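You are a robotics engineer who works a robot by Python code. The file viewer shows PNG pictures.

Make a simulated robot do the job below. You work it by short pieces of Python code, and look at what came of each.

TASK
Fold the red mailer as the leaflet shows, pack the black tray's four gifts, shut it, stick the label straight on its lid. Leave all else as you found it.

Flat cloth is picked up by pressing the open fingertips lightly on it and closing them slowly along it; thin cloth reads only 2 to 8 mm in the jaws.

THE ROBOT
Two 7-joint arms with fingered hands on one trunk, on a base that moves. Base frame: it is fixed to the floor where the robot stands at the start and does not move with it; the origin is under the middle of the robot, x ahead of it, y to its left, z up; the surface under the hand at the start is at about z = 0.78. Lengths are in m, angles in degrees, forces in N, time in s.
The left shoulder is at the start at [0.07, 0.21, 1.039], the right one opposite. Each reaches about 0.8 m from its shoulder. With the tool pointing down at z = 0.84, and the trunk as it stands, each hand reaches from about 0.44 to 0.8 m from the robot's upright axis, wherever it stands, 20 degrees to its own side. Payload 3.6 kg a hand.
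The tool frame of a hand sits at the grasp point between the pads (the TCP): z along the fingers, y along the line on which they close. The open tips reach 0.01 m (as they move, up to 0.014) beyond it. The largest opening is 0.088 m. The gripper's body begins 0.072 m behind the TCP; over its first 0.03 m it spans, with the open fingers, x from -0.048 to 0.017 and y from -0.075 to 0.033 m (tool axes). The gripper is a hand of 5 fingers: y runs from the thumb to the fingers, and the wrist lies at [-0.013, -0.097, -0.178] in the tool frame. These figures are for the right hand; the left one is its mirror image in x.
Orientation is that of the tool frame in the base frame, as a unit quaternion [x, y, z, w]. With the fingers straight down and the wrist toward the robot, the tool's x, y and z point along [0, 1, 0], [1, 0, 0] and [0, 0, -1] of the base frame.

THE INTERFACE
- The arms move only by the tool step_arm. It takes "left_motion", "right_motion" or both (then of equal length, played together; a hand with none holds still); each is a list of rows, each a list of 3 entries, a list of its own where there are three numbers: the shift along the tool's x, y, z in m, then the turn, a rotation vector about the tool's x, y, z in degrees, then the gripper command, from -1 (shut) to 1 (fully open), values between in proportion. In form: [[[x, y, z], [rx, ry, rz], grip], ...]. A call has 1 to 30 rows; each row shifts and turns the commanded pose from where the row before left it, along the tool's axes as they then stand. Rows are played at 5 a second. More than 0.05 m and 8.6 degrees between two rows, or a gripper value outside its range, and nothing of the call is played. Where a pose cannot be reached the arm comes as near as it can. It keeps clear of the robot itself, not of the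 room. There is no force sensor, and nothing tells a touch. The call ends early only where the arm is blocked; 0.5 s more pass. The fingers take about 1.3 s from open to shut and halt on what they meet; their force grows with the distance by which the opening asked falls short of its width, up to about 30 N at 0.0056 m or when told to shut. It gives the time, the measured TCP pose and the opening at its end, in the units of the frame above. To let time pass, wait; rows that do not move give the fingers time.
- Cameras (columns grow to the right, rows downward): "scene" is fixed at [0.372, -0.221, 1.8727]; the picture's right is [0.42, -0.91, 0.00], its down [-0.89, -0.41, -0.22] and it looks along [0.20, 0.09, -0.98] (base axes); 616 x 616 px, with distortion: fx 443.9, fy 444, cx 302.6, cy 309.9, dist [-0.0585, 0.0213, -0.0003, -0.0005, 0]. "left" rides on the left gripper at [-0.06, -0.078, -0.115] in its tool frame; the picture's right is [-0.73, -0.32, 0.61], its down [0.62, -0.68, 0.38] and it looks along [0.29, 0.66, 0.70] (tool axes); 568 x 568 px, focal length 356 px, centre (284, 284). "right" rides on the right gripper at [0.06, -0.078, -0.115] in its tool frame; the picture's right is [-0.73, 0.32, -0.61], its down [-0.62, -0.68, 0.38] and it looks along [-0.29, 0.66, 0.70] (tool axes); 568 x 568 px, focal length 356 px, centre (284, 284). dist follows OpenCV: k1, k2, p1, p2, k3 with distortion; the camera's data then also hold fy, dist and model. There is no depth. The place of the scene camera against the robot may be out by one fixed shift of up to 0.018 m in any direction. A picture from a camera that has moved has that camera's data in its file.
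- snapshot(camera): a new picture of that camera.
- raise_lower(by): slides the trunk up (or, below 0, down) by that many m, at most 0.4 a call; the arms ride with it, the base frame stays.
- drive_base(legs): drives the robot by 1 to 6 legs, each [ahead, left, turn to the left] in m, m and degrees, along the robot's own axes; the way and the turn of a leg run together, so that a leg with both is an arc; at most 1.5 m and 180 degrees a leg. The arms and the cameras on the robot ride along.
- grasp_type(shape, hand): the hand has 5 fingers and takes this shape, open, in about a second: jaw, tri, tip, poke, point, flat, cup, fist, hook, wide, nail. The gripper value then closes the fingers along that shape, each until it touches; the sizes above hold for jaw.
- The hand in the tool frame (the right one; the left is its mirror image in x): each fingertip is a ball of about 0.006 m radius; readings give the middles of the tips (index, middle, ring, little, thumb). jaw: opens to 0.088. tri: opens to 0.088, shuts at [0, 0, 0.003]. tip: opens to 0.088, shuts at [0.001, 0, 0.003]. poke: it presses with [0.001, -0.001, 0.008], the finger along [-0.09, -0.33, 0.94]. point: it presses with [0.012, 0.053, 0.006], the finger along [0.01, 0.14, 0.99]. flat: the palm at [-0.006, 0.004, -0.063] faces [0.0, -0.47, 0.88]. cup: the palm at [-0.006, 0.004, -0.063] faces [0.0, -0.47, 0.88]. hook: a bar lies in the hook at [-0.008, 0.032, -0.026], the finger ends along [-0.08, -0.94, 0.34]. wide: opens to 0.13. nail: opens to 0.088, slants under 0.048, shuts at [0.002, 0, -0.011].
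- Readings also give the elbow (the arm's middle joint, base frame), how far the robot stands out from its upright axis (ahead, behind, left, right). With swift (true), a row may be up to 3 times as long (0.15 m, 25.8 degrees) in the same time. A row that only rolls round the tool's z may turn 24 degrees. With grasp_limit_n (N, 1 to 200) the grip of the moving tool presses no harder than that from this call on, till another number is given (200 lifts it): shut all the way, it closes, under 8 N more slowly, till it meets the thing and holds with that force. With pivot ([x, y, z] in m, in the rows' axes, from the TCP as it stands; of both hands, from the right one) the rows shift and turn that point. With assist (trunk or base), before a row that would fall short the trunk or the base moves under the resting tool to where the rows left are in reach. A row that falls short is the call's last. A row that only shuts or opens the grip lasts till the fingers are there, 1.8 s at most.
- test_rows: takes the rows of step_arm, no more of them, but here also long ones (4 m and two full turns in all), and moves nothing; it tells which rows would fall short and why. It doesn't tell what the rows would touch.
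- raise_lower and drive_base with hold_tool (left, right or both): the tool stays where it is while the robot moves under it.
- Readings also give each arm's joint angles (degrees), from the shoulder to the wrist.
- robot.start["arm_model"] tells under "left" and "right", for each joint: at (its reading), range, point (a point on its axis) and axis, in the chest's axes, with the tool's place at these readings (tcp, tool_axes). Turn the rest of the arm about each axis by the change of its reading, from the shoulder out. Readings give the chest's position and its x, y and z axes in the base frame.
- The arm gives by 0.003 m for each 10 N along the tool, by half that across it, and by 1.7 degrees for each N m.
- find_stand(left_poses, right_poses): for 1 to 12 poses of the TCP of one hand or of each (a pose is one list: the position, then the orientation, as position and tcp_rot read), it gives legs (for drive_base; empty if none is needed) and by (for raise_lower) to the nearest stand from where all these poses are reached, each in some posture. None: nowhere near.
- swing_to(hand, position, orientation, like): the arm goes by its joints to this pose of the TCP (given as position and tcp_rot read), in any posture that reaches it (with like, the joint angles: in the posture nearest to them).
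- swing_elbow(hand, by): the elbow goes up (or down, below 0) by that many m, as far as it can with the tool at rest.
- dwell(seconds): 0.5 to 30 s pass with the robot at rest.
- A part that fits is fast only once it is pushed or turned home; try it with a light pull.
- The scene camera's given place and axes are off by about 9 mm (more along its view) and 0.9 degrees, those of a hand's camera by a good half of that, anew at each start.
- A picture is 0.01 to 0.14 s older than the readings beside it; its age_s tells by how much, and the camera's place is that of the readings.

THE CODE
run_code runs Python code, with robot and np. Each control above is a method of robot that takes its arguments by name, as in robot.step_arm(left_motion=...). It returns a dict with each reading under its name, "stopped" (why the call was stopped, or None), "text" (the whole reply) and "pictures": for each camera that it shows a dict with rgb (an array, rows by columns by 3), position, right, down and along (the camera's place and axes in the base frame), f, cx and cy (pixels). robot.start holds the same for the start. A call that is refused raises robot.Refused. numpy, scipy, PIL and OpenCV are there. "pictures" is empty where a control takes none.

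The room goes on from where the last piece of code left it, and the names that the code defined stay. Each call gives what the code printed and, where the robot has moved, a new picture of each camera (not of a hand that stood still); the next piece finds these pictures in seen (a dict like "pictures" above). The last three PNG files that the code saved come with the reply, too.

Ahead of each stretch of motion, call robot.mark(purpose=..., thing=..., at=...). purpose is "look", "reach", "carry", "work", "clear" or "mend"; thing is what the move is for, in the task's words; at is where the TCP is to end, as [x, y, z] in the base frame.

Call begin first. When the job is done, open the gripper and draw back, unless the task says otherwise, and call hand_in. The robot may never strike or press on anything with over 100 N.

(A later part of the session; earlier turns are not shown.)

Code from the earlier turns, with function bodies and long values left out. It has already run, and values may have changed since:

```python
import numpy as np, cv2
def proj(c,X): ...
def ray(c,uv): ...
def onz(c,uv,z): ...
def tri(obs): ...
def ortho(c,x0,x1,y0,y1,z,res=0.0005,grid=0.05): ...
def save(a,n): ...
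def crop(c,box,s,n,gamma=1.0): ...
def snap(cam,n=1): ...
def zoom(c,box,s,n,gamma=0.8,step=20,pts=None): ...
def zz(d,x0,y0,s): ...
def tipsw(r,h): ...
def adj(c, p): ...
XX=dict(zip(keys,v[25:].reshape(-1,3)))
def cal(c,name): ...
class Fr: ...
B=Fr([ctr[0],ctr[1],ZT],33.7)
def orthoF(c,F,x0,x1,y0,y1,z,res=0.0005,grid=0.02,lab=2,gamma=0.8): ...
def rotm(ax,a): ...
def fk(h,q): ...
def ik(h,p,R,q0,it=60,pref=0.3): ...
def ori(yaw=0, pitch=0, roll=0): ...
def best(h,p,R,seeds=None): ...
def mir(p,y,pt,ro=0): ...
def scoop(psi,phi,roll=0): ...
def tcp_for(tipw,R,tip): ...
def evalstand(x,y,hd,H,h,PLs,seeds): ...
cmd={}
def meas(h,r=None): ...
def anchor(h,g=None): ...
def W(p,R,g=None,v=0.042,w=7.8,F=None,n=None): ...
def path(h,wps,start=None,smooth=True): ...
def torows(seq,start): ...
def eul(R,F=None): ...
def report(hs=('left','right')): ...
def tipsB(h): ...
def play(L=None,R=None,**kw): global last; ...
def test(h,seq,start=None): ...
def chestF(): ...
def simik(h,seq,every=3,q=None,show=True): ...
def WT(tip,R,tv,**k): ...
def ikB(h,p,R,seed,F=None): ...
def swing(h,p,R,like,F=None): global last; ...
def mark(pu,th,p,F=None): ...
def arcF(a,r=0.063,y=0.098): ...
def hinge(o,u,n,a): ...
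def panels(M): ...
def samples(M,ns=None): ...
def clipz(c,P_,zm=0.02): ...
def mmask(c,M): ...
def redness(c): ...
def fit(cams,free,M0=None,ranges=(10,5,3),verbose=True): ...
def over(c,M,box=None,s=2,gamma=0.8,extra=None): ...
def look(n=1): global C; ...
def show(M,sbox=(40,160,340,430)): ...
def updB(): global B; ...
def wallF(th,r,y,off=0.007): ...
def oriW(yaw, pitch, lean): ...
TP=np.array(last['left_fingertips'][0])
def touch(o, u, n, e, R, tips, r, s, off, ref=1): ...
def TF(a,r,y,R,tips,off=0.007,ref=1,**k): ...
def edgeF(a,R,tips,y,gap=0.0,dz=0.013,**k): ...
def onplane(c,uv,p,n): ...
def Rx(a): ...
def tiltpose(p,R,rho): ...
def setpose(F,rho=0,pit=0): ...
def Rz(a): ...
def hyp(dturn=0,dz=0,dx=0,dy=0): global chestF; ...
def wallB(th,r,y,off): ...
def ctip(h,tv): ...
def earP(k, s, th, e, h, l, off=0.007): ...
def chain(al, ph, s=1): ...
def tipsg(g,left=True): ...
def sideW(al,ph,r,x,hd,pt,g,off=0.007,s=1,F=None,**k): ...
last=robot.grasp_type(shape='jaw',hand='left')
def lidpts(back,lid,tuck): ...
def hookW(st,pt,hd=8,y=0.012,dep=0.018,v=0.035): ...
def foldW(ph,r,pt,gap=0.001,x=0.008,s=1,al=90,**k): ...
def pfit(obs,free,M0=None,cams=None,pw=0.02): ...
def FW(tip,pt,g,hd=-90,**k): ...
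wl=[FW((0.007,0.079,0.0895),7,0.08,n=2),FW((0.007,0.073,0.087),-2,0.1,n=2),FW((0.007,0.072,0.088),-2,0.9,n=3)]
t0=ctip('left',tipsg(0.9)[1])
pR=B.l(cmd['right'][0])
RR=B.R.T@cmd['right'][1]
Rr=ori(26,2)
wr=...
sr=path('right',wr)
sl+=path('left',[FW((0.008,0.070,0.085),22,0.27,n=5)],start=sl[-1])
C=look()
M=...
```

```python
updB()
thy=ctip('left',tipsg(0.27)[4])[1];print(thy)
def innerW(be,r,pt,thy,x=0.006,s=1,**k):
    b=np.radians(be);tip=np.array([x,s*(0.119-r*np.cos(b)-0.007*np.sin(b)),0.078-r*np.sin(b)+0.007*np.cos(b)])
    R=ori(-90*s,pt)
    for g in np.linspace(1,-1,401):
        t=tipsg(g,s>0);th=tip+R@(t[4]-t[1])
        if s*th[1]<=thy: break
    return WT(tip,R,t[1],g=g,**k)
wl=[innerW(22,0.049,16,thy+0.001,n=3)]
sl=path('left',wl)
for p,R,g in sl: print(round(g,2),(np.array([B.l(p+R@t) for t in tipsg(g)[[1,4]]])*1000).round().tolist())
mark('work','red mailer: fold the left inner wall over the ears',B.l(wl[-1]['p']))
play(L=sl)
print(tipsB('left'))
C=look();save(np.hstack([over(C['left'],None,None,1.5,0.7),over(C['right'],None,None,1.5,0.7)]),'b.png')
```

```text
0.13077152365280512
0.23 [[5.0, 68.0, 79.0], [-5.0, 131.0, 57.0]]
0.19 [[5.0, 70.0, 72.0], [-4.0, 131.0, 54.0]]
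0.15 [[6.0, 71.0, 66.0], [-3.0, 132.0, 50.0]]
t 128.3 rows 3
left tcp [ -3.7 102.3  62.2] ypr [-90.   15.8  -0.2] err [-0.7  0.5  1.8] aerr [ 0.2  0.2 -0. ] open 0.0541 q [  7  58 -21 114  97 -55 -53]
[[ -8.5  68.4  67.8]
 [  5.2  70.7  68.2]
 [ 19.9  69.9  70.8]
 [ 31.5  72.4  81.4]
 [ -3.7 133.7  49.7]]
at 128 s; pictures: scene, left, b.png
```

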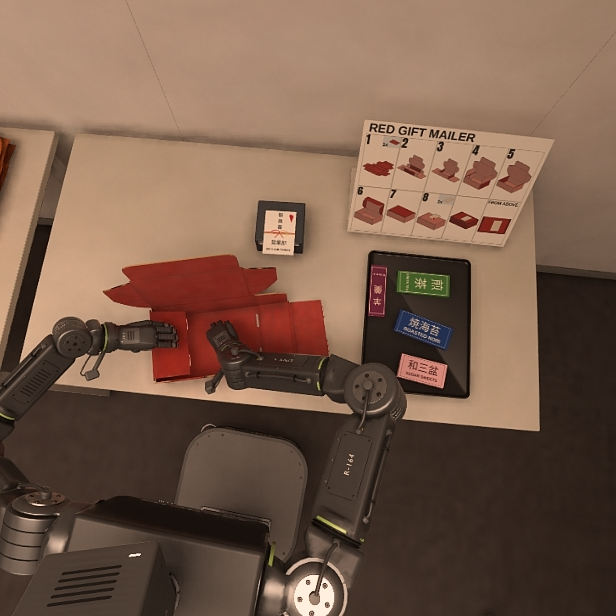

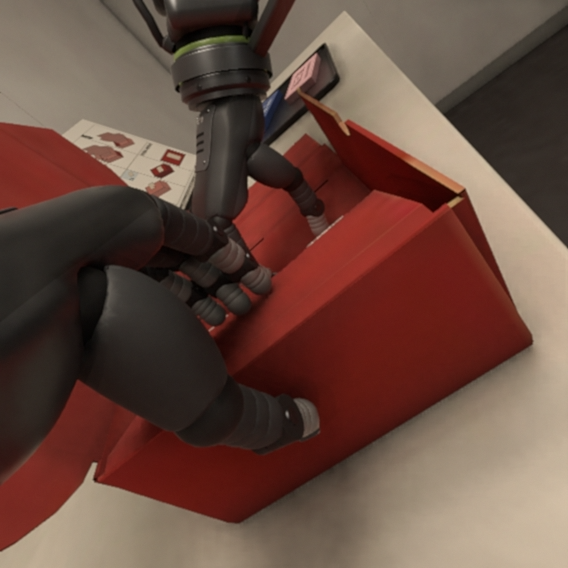

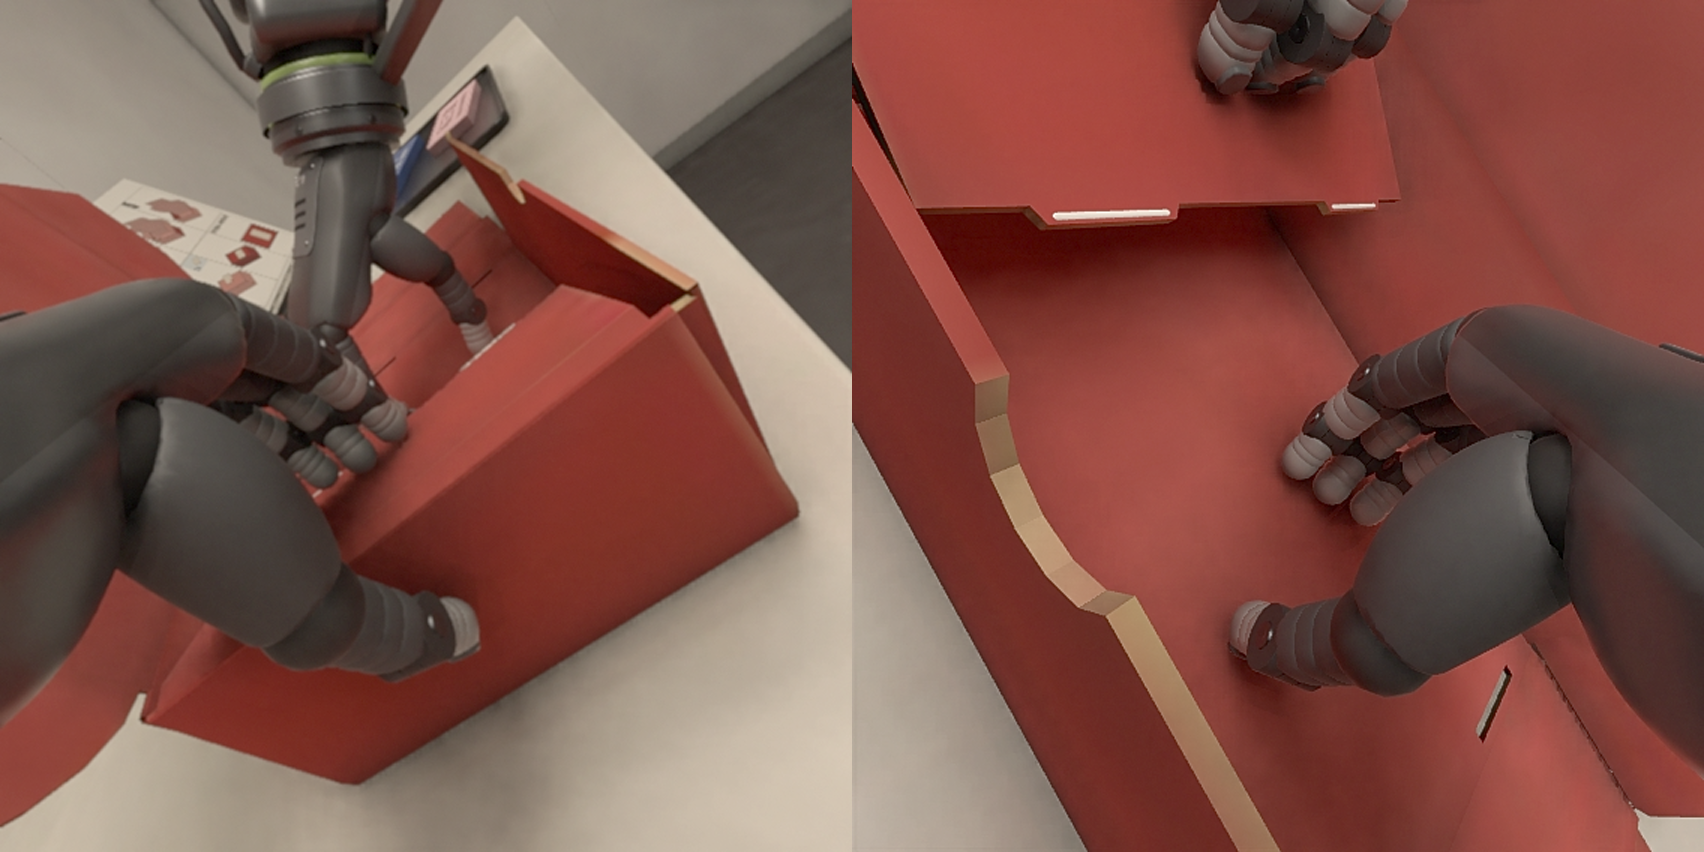

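```python
wl=[innerW(44,0.048,10,thy+0.001,n=2),innerW(66,0.046,5,thy+0.001,n=2)]
sl=path('left',wl)
for p,R,g in sl: print(round(g,2),(np.array([B.l(p+R@t) for t in tipsg(g)[[1,4]]])*1000).round().tolist())
play(L=sl)
print(tipsB('left'))
C=look();save(np.hstack([over(C['left'],None,None,1.5,0.7),over(C['right'],None,None,1.5,0.7)]),'b.png')
```

```text
0.03 [[6.0, 75.0, 57.0], [-3.0, 131.0, 45.0]]
-0.08 [[6.0, 80.0, 50.0], [-3.0, 132.0, 41.0]]
-0.26 [[6.0, 86.0, 44.0], [-3.0, 131.0, 38.0]]
-0.43 [[6.0, 94.0, 39.0], [-3.0, 132.0, 36.0]]
t 129.8 rows 4
left tcp [ -2.6 111.   42.5] ypr [-90.    4.6  -0. ] err [ 0.4 -1.6  2.3] aerr [ 0.4  0.  -0. ] open 0.0346 q [ 13  58 -28 115  85 -60 -44]
[[ -7.9  86.1  41.3]
 [  5.7  86.4  41.3]
 [ 20.3  84.6  44.7]
 [ 32.9  90.2  54. ]
 [ -3.4 129.8  39. ]]
at 130 s; pictures: scene, left, b.png
```

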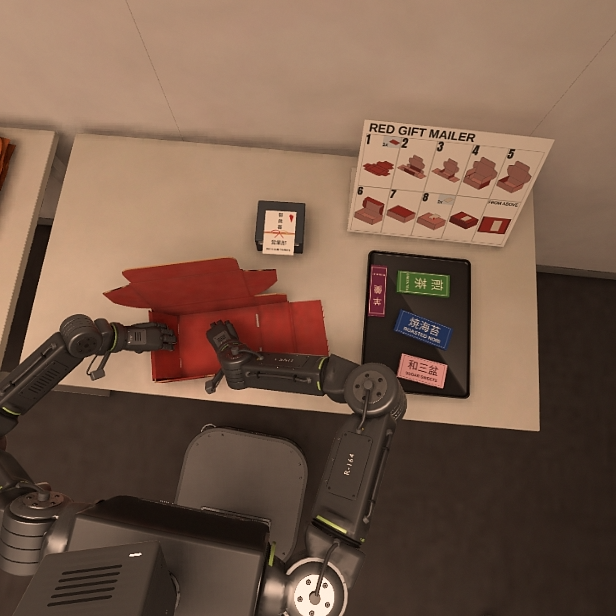

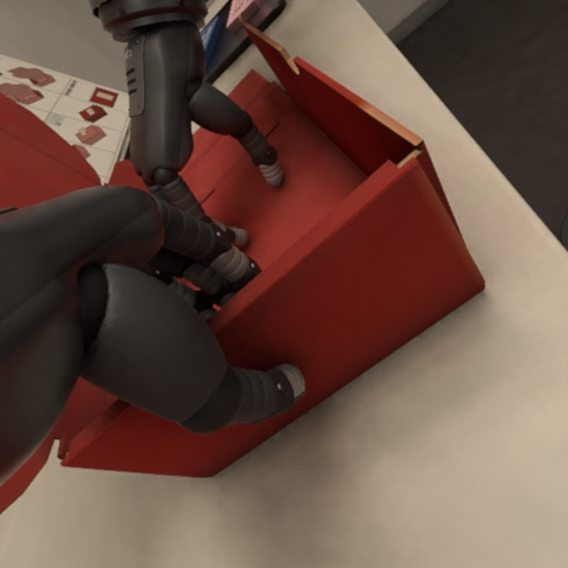

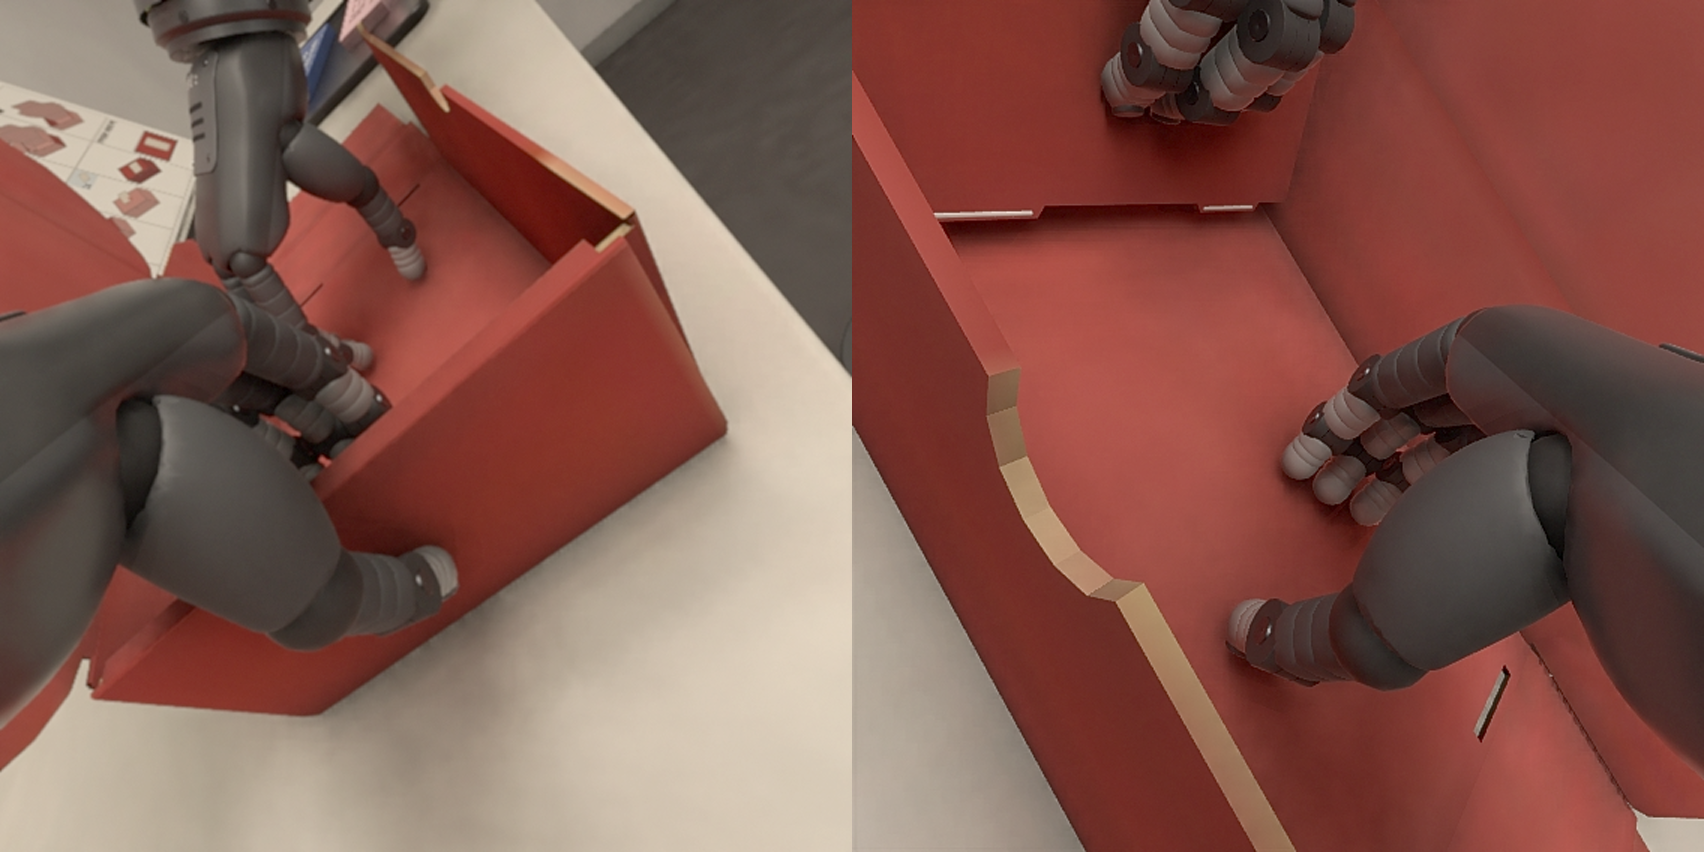

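```python
X=onplane(C['right'],(289.3,135.3),B.w((0.0755,0,0)),B.R[:,0]);print(B.l(X)*1000)
X=onplane(C['right'],(128,137),B.w((-0.024,0,0)),B.R[:,0]);print(B.l(X)*1000)
M=fit({'scene':C['scene'],'left':C['left']},['x','y','yaw','sL','front','back','lid','dL'],ranges=(5,3))
a=over(C['left'],None,(330,100,460,220),7,gamma=0.6);b=over(C['left'],None,(30,380,150,500),7,gamma=0.6)
save(np.hstack([a,b]),'a.png')
print(last['left_fingertips'])
```

```text
[75.5    72.3791 14.3061]
[-24.      77.0161   9.1921]
{'x': -28.5, 'y': -59.3, 'yaw': -1.3, 'sL': 86.8, 'front': 85.9, 'back': 86.8, 'lid': -1.7, 'dL': 0.7} n [337, 181] mad 0.45
[[-0.0053, 0.0248, 0.0032], [0.0083, 0.0245, 0.0032], [0.0229, 0.0265, -0.0001], [0.0355, 0.0217, -0.0098], [-0.0008, -0.019, 0.002]]
at 130 s; pictures: a.png
```

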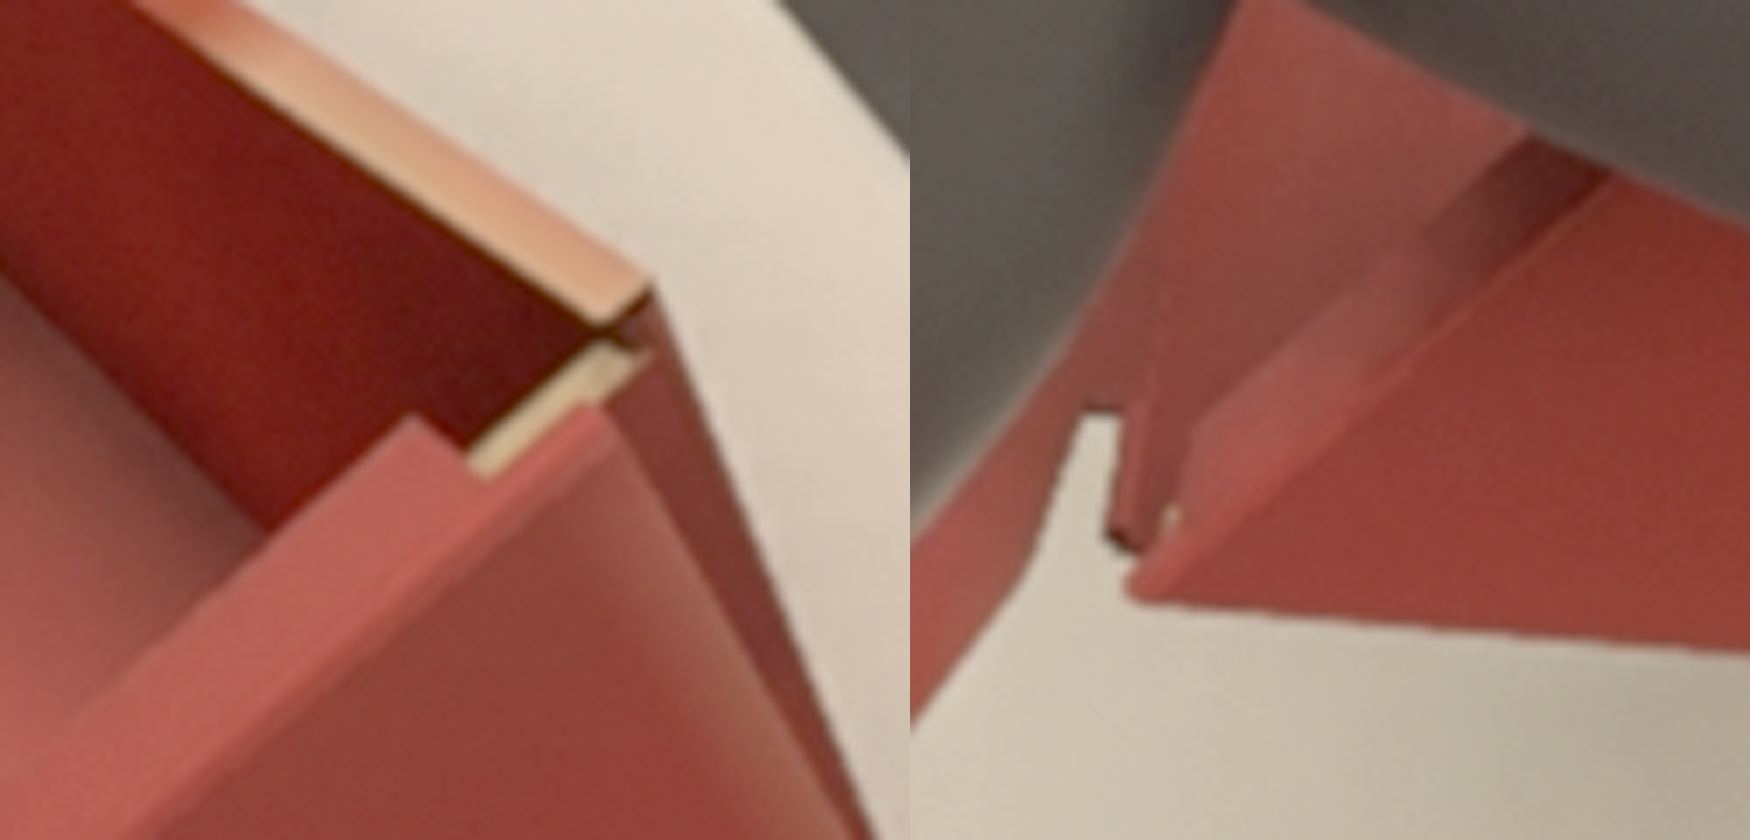

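```python
updB()
print(B.l(cmd['left'][0])*1000)
wl=[W((-0.003,0.1185,0.039),ori(-90,3),g=-0.66,n=1),W((-0.003,0.1215,0.037),ori(-90,1),g=-0.85,n=1),W((-0.003,0.1225,0.036),ori(-90,0),g=-1,n=1),W((-0.003,0.1225,0.036),ori(-90,0),g=-1,n=3)]
sl=path('left',wl,smooth=False)
mark('work','red mailer: press the left inner wall out against the ears',(-0.003,0.1225,0.036))
play(L=sl)
print(tipsB('left'));print(last['text'][-300:])
C=look();save(np.hstack([over(C['left'],None,None,1.5,0.7),over(C['right'],None,None,1.5,0.7)]),'b.png')
```

```text
[ -1.9323 116.8222  40.1968]
t 131.8 rows 6
left tcp [ -2.2 120.3  39.9] ypr [-90.3  -0.2   0.2] err [ 0.8 -2.2  3.9] aerr [ 0.2 -0.2 -0.3] open 0.0206 q [ 15  58 -30 116  80 -63 -40]
[[ -7.1 102.5  36.7]
 [  7.3 102.5  36.4]
 [ 21.1 102.2  39.1]
 [ 33.2 106.   49.9]
 [ -2.1 131.3  39.3]]
out the tool's z of: [170.0, -70.0]
trunk travel left (down, up): [-0.696, 0.244]
robot x, y, heading: [0.0251, -0.1746, 14.3]
stands out: [0.505, 0.267, 0.542, 0.336]
chest position: [0.0268, -0.1731, 1.1587]
chest axes: [[0.9686, 0.2487, -0.0006], [-0.2487, 0.9686, 0.0008], [0.0007, -0.0006, 1.0]]
at 132 s; pictures: scene, left, b.png
```

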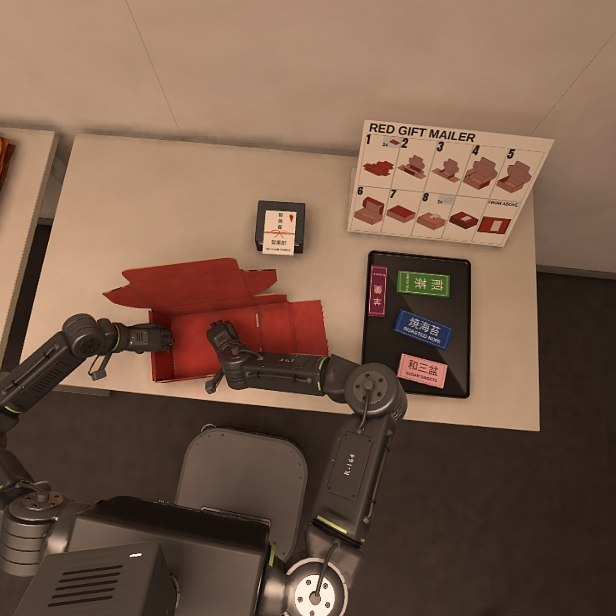

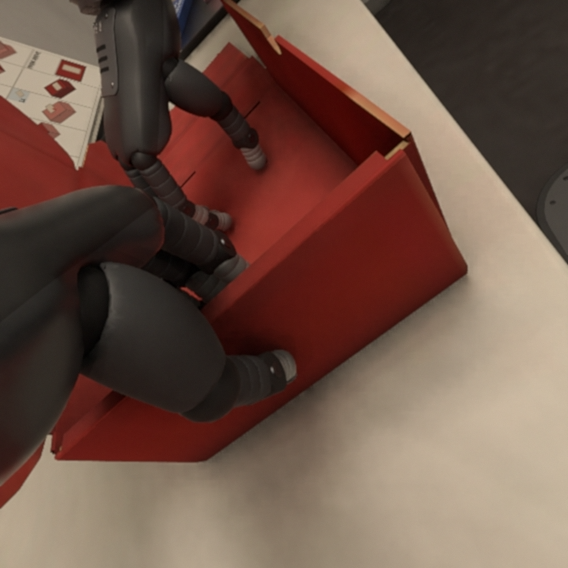

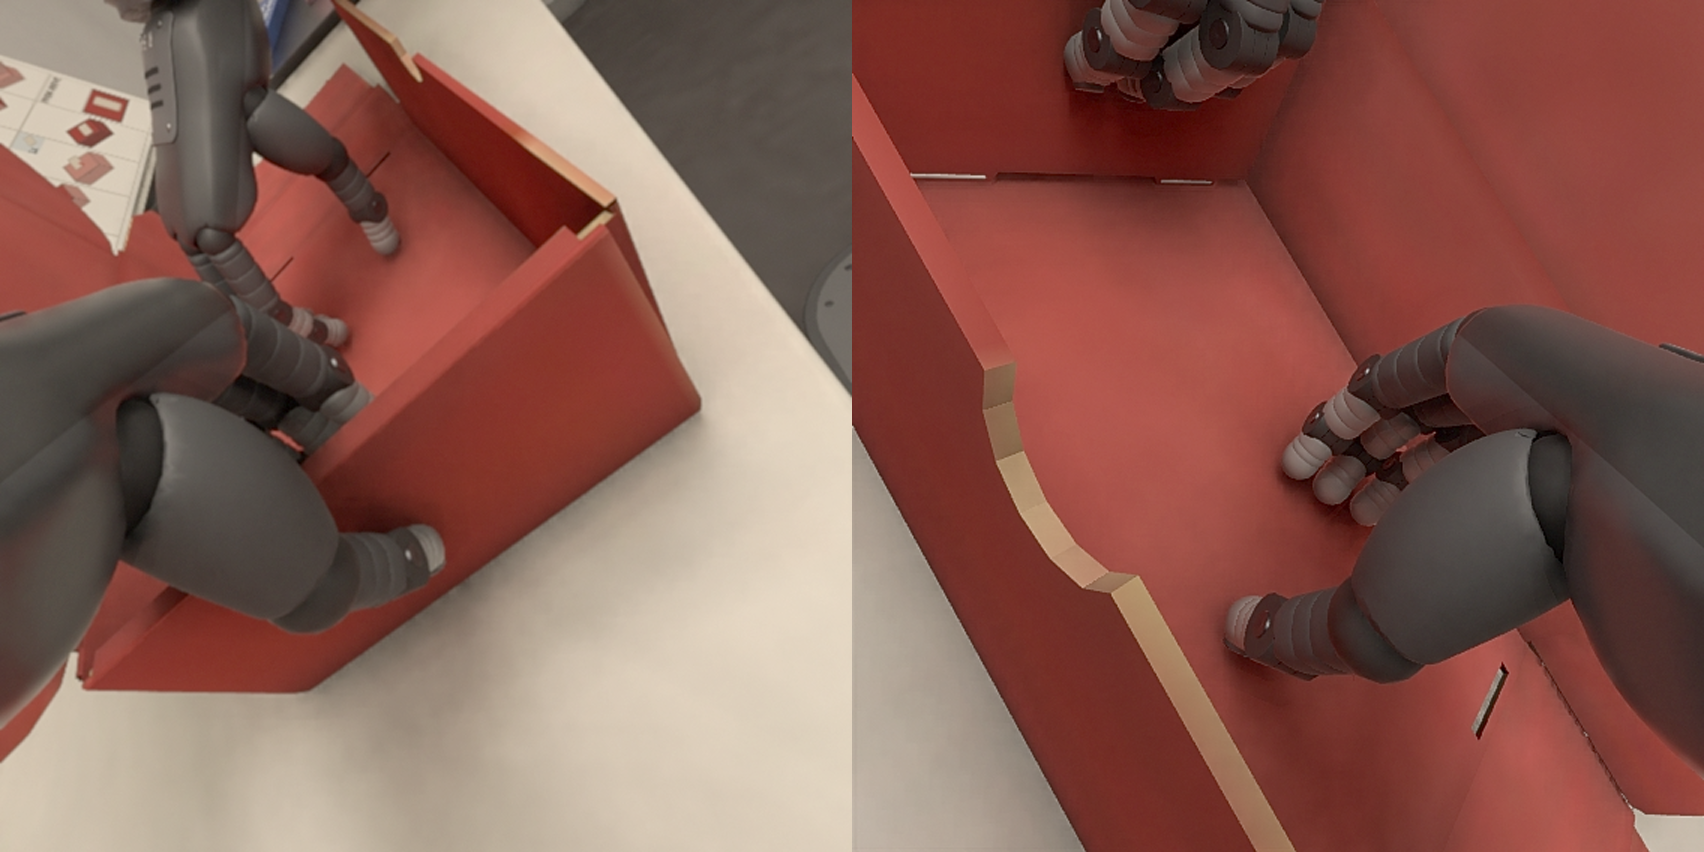

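```python
wl=[W((-0.003,0.1225,0.042),ori(-90,5),g=-1,n=3),W((-0.003,0.1225,0.042),ori(-90,5),g=-1,n=3)]
sl=path('left',wl,smooth=False)
mark('work','red mailer: press the left inner wall out against the ears',(-0.003,0.1225,0.042))
play(L=sl)
print(tipsB('left'));print([k for k in last.keys()])
C=look();save(np.hstack([over(C['left'],None,None,1.5,0.7),over(C['right'],None,None,1.5,0.7)]),'b.png')
```

```text
t 133.7 rows 6
left tcp [ -3.  124.3  41.7] ypr [-89.7   4.4   0. ] err [ 0.   1.8 -0.3] aerr [ 0.6 -0.   0.3] open 0.0084 q [ 12  60 -27 115  85 -59 -44]
[[-14.6 115.9  40.4]
 [  5.8 114.6  40.2]
 [ 20.4 114.6  43.9]
 [ 31.3 113.8  53. ]
 [ -7.8 132.3  39.3]]
['stopped', 'text', 't', 'left_position', 'left_tcp_rot', 'left_opening', 'left_shape', 'left_fingertips', 'left_joint angles', 'left_elbow', 'right_position', 'right_tcp_rot', 'right_opening', 'right_shape', 'right_fingertips', 'right_joint angles', 'right_elbow', "left joints allow a turn about the tool's z of", 'trunk travel left (down, up)', 'robot x, y, heading', 'stands out', 'chest position', 'chest axes', 'pictures']
at 134 s; pictures: scene, left, b.png
```

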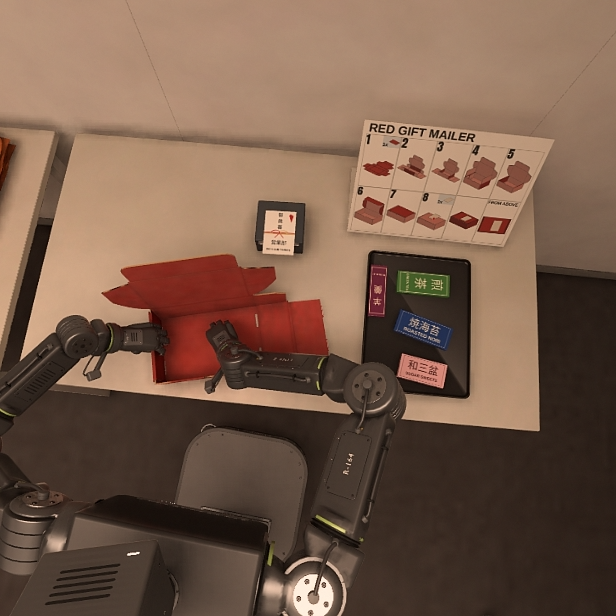

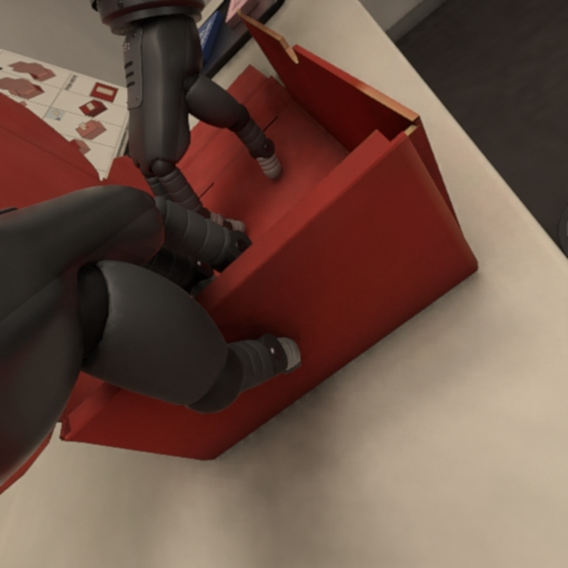

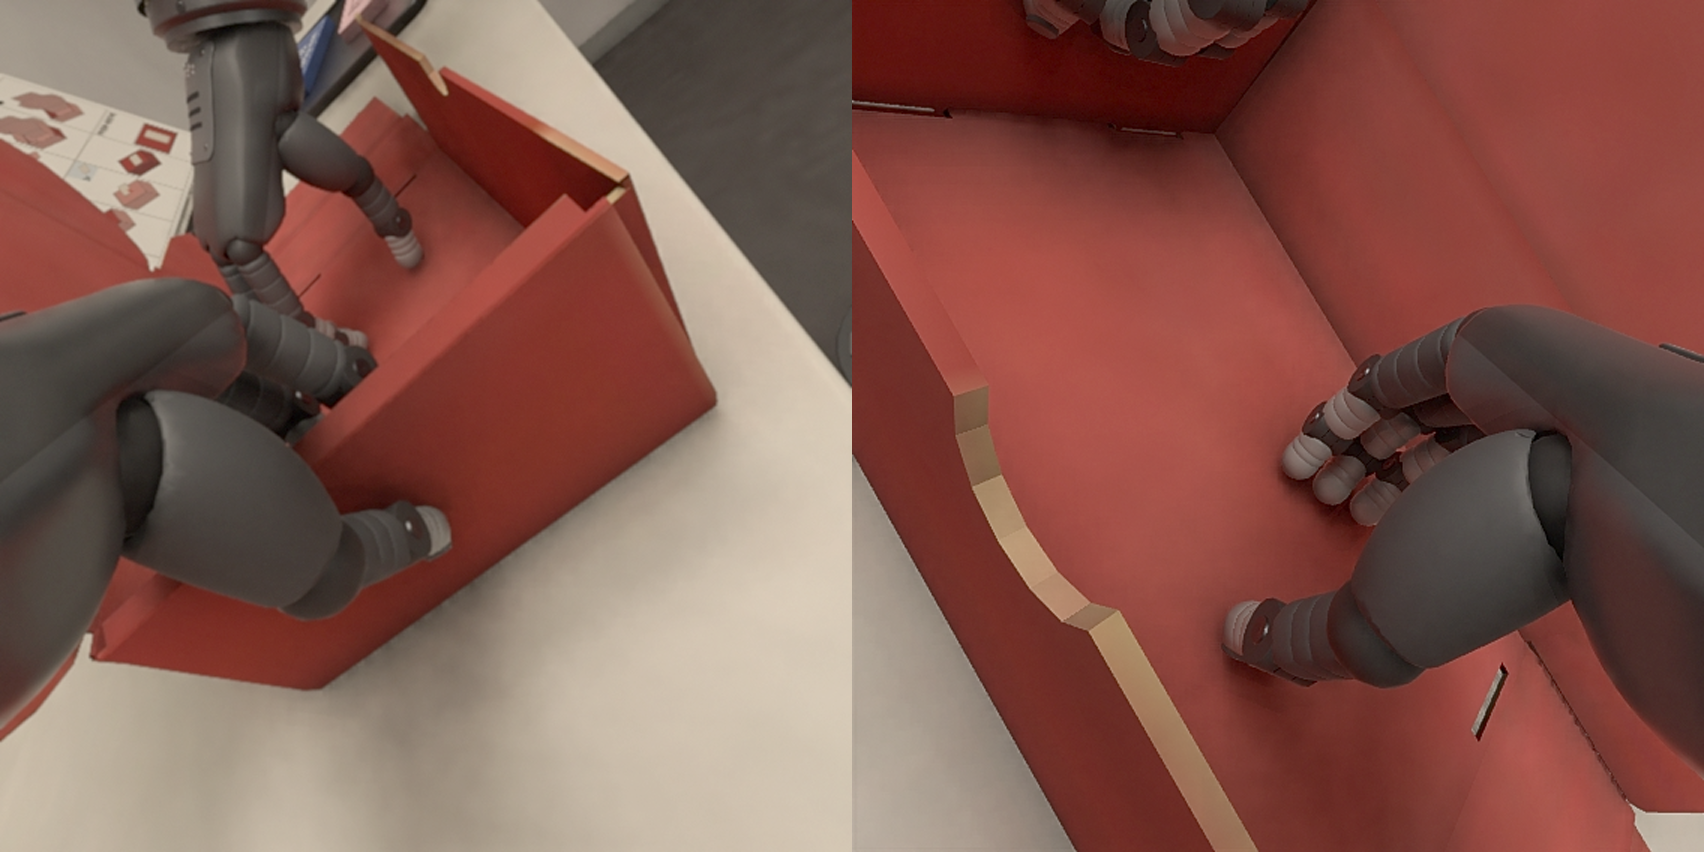

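```python
print(last['text'][:150]);a0=over(C['right'],None,(0,50,270,110),6,0.6)
wl=[W((-0.003,0.1225,0.035),ori(-90,0),g=-1,n=3),W((-0.003,0.1225,0.035),ori(-90,0),g=-1,n=1)]
sl=path('left',wl,smooth=False)
mark('work','red mailer: press the left wall down so its tabs click in',(-0.003,0.1225,0.035))
play(L=sl)
print(last['text'])
C=look();a1=over(C['right'],None,(0,50,270,110),6,0.6);save(np.vstack([a0,a1]),'b.png')
```

```text
t: 133.7
left_position: [0.3648, 0.1358, 0.8242]
left_tcp_rot: [0.959, 0.281, 0.011, 0.037]
left_opening: 0.0084
left_shape: jaw
left_fingertips: [[-0
t 134.9 rows 4
left tcp [ -1.7 123.6  39.7] ypr [-90.3  -0.3   0.1] err [1.3 1.1 4.7] aerr [ 0.3 -0.1 -0.3] open 0.0084 q [ 16  58 -30 116  80 -64 -40]
t: 134.9
left_position: [0.3663, 0.1359, 0.8222]
left_tcp_rot: [0.961, 0.276, 0.0, -0.003]
left_opening: 0.0084
left_shape: jaw
left_fingertips: [[-0.0052, 0.0084, 0.0011], [0.0083, 0.009, 0.0015], [0.0228, 0.0085, -0.0008], [0.0359, 0.0088, -0.0116], [-0.0004, -0.0083, 0.0012]]
left_joint angles: [15.6, 58.5, -29.9, 115.5, 80.3, -63.8, -39.8]
left_elbow: [0.0472, 0.3135, 0.9988]
right_position: [0.4415, 0.0035, 0.794]
right_tcp_rot: [0.263, 0.965, 0.008, 0.003]
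right_opening: 0.0399
right_shape: jaw
right_fingertips: [[0.0047, 0.0249, 0.0026], [-0.009, 0.0263, 0.003], [-0.0228, 0.0263, -0.0009], [-0.0351, 0.0281, -0.01], [0.0002, -0.0261, 0.0018]]
right_joint angles: [82.0, 16.2, -117.0, 103.0, 33.7, -43.7, 72.3]
right_elbow: [0.4489, -0.3422, 1.1022]
left joints allow a turn about the tool's z of: [170.0, -70.0]
trunk travel left (down, up): [-0.696, 0.244]
robot x, y, heading: [0.0251, -0.1746, 14.3]
stands out: [0.504, 0.267, 0.543, 0.335]
chest position: [0.0247, -0.1723, 1.159]
chest axes: [[0.9686, 0.2488, 0.0006], [-0.2488, 0.9686, -0.0003], [-0.0007, 0.0001, 1.0]]
at 135 s; pictures: scene, left, b.png
```

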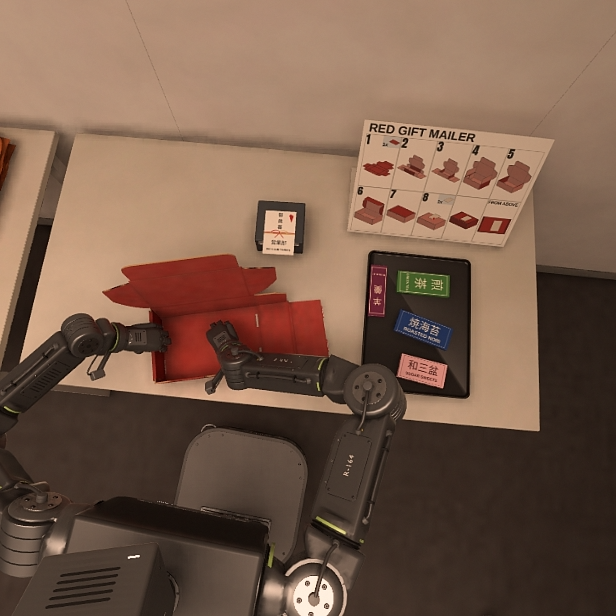

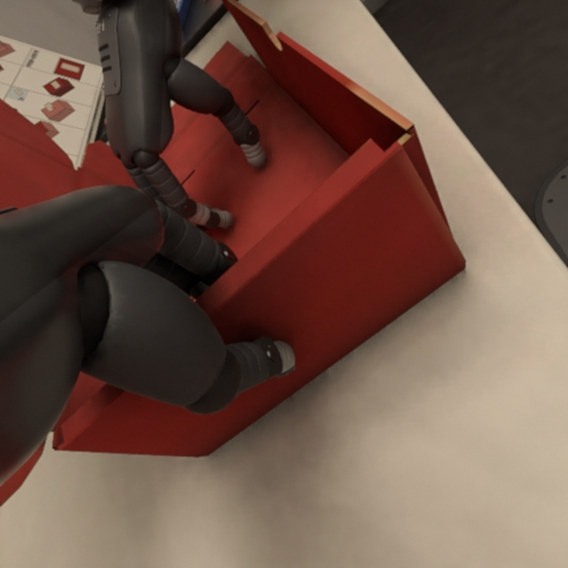

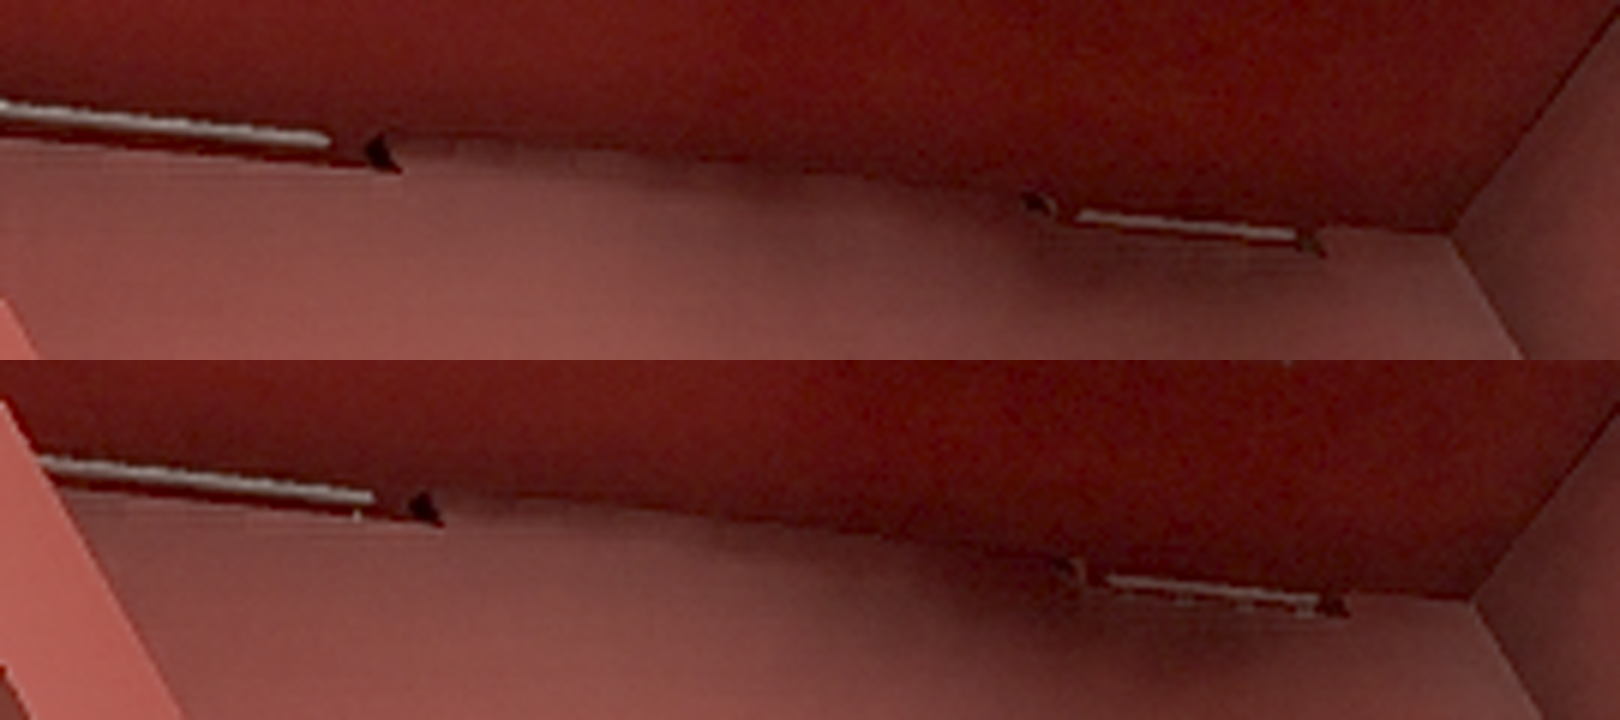

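```python
M.update(sL=90,iL=180,eFL=90,eBL=90)
M=fit({'scene':C['scene'],'left':C['left']},['x','y','yaw','front','back','lid','tuck','dL','dR','eBR'],ranges=(5,3));updB()
TPR=TP*[-1,1,1];thf=M['front'];thb=M['back']
Rr=B.R.T@cmd['right'][1];pR=B.l(cmd['right'][0])
wa=[W(pR+[0,0,0.012],Rr,n=1),W(pR+[-0.005,-0.02,0.075],ori(32,5),g=0.3),W((-0.07,-0.14,0.125),ori(48,14),g=0.8)]
sa=path('right',wa)
wb=[WT((-0.118,-0.185,0.095),ori(58,24),TPR,g=1),WT((-0.116,-0.19,0.04),ori(62,28),TPR,v=0.035)]
wb+=[WT(earP(-1,-1,thf,e,h,0.063),ori(hd,pt),TPR,v=v) for e,h,hd,pt,v in ((-11,0.032,63,28,0.025),(20,0.031,66,27,0.03),(55,0.029,70,26,0.03),(85,0.027,75,24,0.03),(115,0.025,81,22,0.028),(137,0.024,85,21,0.02),(150,0.024,87,21,0.012))]
sb=path('right',wb,start=sa[-1])
wc=[WT(earP(-1,-1,thf,e,0.026,l),ori(hd,pt),TPR,v=0.035) for e,l,hd,pt in ((120,0.063,82,22),(95,0.064,76,23),(72,0.068,72,24))]
wc+=[WT(p,ori(hd,25),TPR,v=0.045) for p,hd in (((0.03,-0.20,0.036),66),((0.085,-0.218,0.038),62),((0.100,-0.198,0.038),62))]
sc=path('right',wc,start=sb[-1])
wd=[WT(earP(1,-1,thb,e,h,0.063),ori(hd,pt),TPR,v=v) for e,h,hd,pt,v in ((2,0.036,62,25,0.025),(25,0.034,62,25,0.03),(55,0.031,62,25,0.03),(85,0.028,62,24,0.03),(115,0.026,60,23,0.028),(137,0.025,58,22,0.02),(150,0.025,57,22,0.012))]
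sd=path('right',wd,start=sc[-1])
print(len(sa),len(sb),len(sc),len(sd))
simik('right',sa+sb+sc+sd,every=3)
print([(B.l(x)*1000).round() for x in XX] if isinstance(XX,(list,np.ndarray)) else {k:(B.l(v)*1000).round() for k,v in XX.items()})
```

```text
{'x': -28.0, 'y': -56.1, 'yaw': -1.2, 'front': 84.2, 'back': 84.0, 'lid': -1.1, 'tuck': 6.0, 'dL': 3.7, 'dR': 1.0, 'eBR': 2.7} n [325, 188] mad 0.59
6 15 6 8
0 [  80.   18. -114.  103.   33.  -45.   70.] e0.0 a0.0 m33 elb [-200. -335.  311.] wr [-95. -92. 187.]
3 [  87.   34. -108.  117.   43.  -37.   51.] e0.0 a0.0 m26 elb [-249. -403.  352.] wr [-114. -159.  263.]
6 [  91.   63. -116.  125.   88.  -16.  -14.] e0.0 a0.0 m18 elb [-385. -477.  368.] wr [-179. -300.  259.]
9 [ 52.  73. -84. 114. 138. -29. -86.] e0.0 a0.0 m25 elb [-455. -477.  305.] wr [-207. -380.  183.]
12 [ 34.  58. -64.  96. 134. -43. -92.] e0.0 a0.0 m30 elb [-427. -448.  232.] wr [-164. -389.  120.]
15 [ 42.  44. -62.  82. 123. -55. -86.] e0.0 a0.0 m26 elb [-353. -414.  209.] wr [ -75. -365.  131.]
18 [ 48.  33. -67.  78. 117. -60. -83.] e0.0 a0.0 m20 elb [-303. -382.  205.] wr [ -30. -298.  142.]
21 [ 47.  34. -66.  77. 117. -60. -83.] e0.0 a0.0 m20 elb [-307. -384.  204.] wr [ -32. -308.  141.]
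24 [ 45.  36. -55.  66. 120. -62. -87.] e0.0 a0.0 m19 elb [-321. -393.  203.] wr [ -37. -401.  134.]
27 [ 49.  27. -53.  53. 116. -61. -86.] e0.0 a0.0 m20 elb [-278. -359.  203.] wr [   5. -384.  134.]
30 [ 39.  36. -54.  80. 108. -50. -72.] e0.0 a0.0 m30 elb [-337. -386.  184.] wr [ -53. -335.  137.]
33 [ 41.  32. -60.  85.  95. -41. -55.] e0.0 a0.0 m40 elb [-321. -371.  179.] wr [ -50. -267.  139.]
34 [ 41.  30. -60.  84.  94. -40. -54.] e0.0 a0.0 m41 elb [-314. -365.  178.] wr [ -44. -259.  139.]
min margin 15.4 bad 0
{'A': array([ 317., -119.,    1.]), 'B': array([ 259., -121.,    1.]), 'C': array([348., -51.,   0.]), 'D': array([189., -56.,   1.]), 'E': array([ 183., -116.,    1.]), 'F': array([ 172., -140.,    1.]), 'G': array([112., -65.,   1.]), 'H': array([309., 244.,   3.]), 'I': array([254., 244.,  -2.]), 'J': array([186., 176.,  -1.]), 'K': array([176., 235.,   1.]), 'L': array([162., 259.,   4.]), 'M': array([108., 182.,   2.]), 'N': array([ 84., 177.,   2.]), 'O': array([ 50., 176.,   2.]), 'P': array([104., 261.,   4.]), 'Q': array([ 227., -143.,    1.]), 'T': array([ 107., -225.,    4.]), 'U': array([ -42., -229.,    6.]), 'd1': array([ 332., -164.,   71.]), 'd2': array([ 309., -278.,   72.]), 'd3': array([ 204., -258.,    0.]), 'l1': array([ 301., -178.,   75.]), 'l2': array([ 288., -255.,   73.]), 'l3': array([ 175., -231.,   75.]), 'l4': array([ 188., -157.,   75.])}
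at 135 s; pictures: none, as the robot has not moved
```

```python
pL=B.l(cmd['left'][0]);RL=B.R.T@cmd['left'][1]
sl=path('left',[W(pL+[0,0,-0.0025],RL,n=1)])
mark('reach','red mailer: front-right ear',(-0.14,-0.235,0.02))
play(L=sl,R=sa)
last=robot.grasp_type(shape='point',hand='right');cmd['right'][2]=1.0
print(last['right_fingertips'])
sb=path('right',wb)
mark('work','red mailer: fold the front-right ear in',B.l(wb[-1]['p']))
play(R=sb+[sb[-1]])
print(tipsB('right')[0])
C=look();M['eFR']=145
M=fit({'scene':C['scene'],'left':C['left']},['x','y','yaw','front','back','lid'],ranges=(5,3));show(M)
```

```text
t 136.7 rows 6
left tcp [ -0.6 118.4  38.6] ypr [-90.4  -0.1   0.1] err [ 2.4 -0.9  6.1] aerr [ 0.1 -0.1 -0.2] open 0.0085 q [ 15  58 -30 116  80 -63 -40]
right tcp [ -68.4 -134.5  125.9] ypr [48.1 14.  -0. ] err [1.6 5.5 0.9] aerr [-0.   0.   0.1] open 0.0784 q [ 107   47 -131  126   42  -13   47]
[[0.0126, 0.0548, -0.0005], [-0.0087, -0.0068, -0.0432], [-0.0197, -0.0094, -0.0476], [-0.0304, -0.0078, -0.0511], [0.0154, 0.0281, -0.0219]]
t 142.5 rows 16
right tcp [ -33.  -126.    11.1] ypr [85.1 22.1 -0.1] err [ 4.4 -2.7  1.3] aerr [ 1.1 -0.2 -1.8] open 0.0803 q [  82   30 -125   81   -6   41   65]
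[-39.6 -75.6  31.4]
{'x': -17.3, 'y': -59.3, 'yaw': 0.3, 'front': 84.5, 'back': 104.3, 'lid': -31.1} n [105, 31] mad 1.37
at 143 s; pictures: scene, right, a.png, b.png
```

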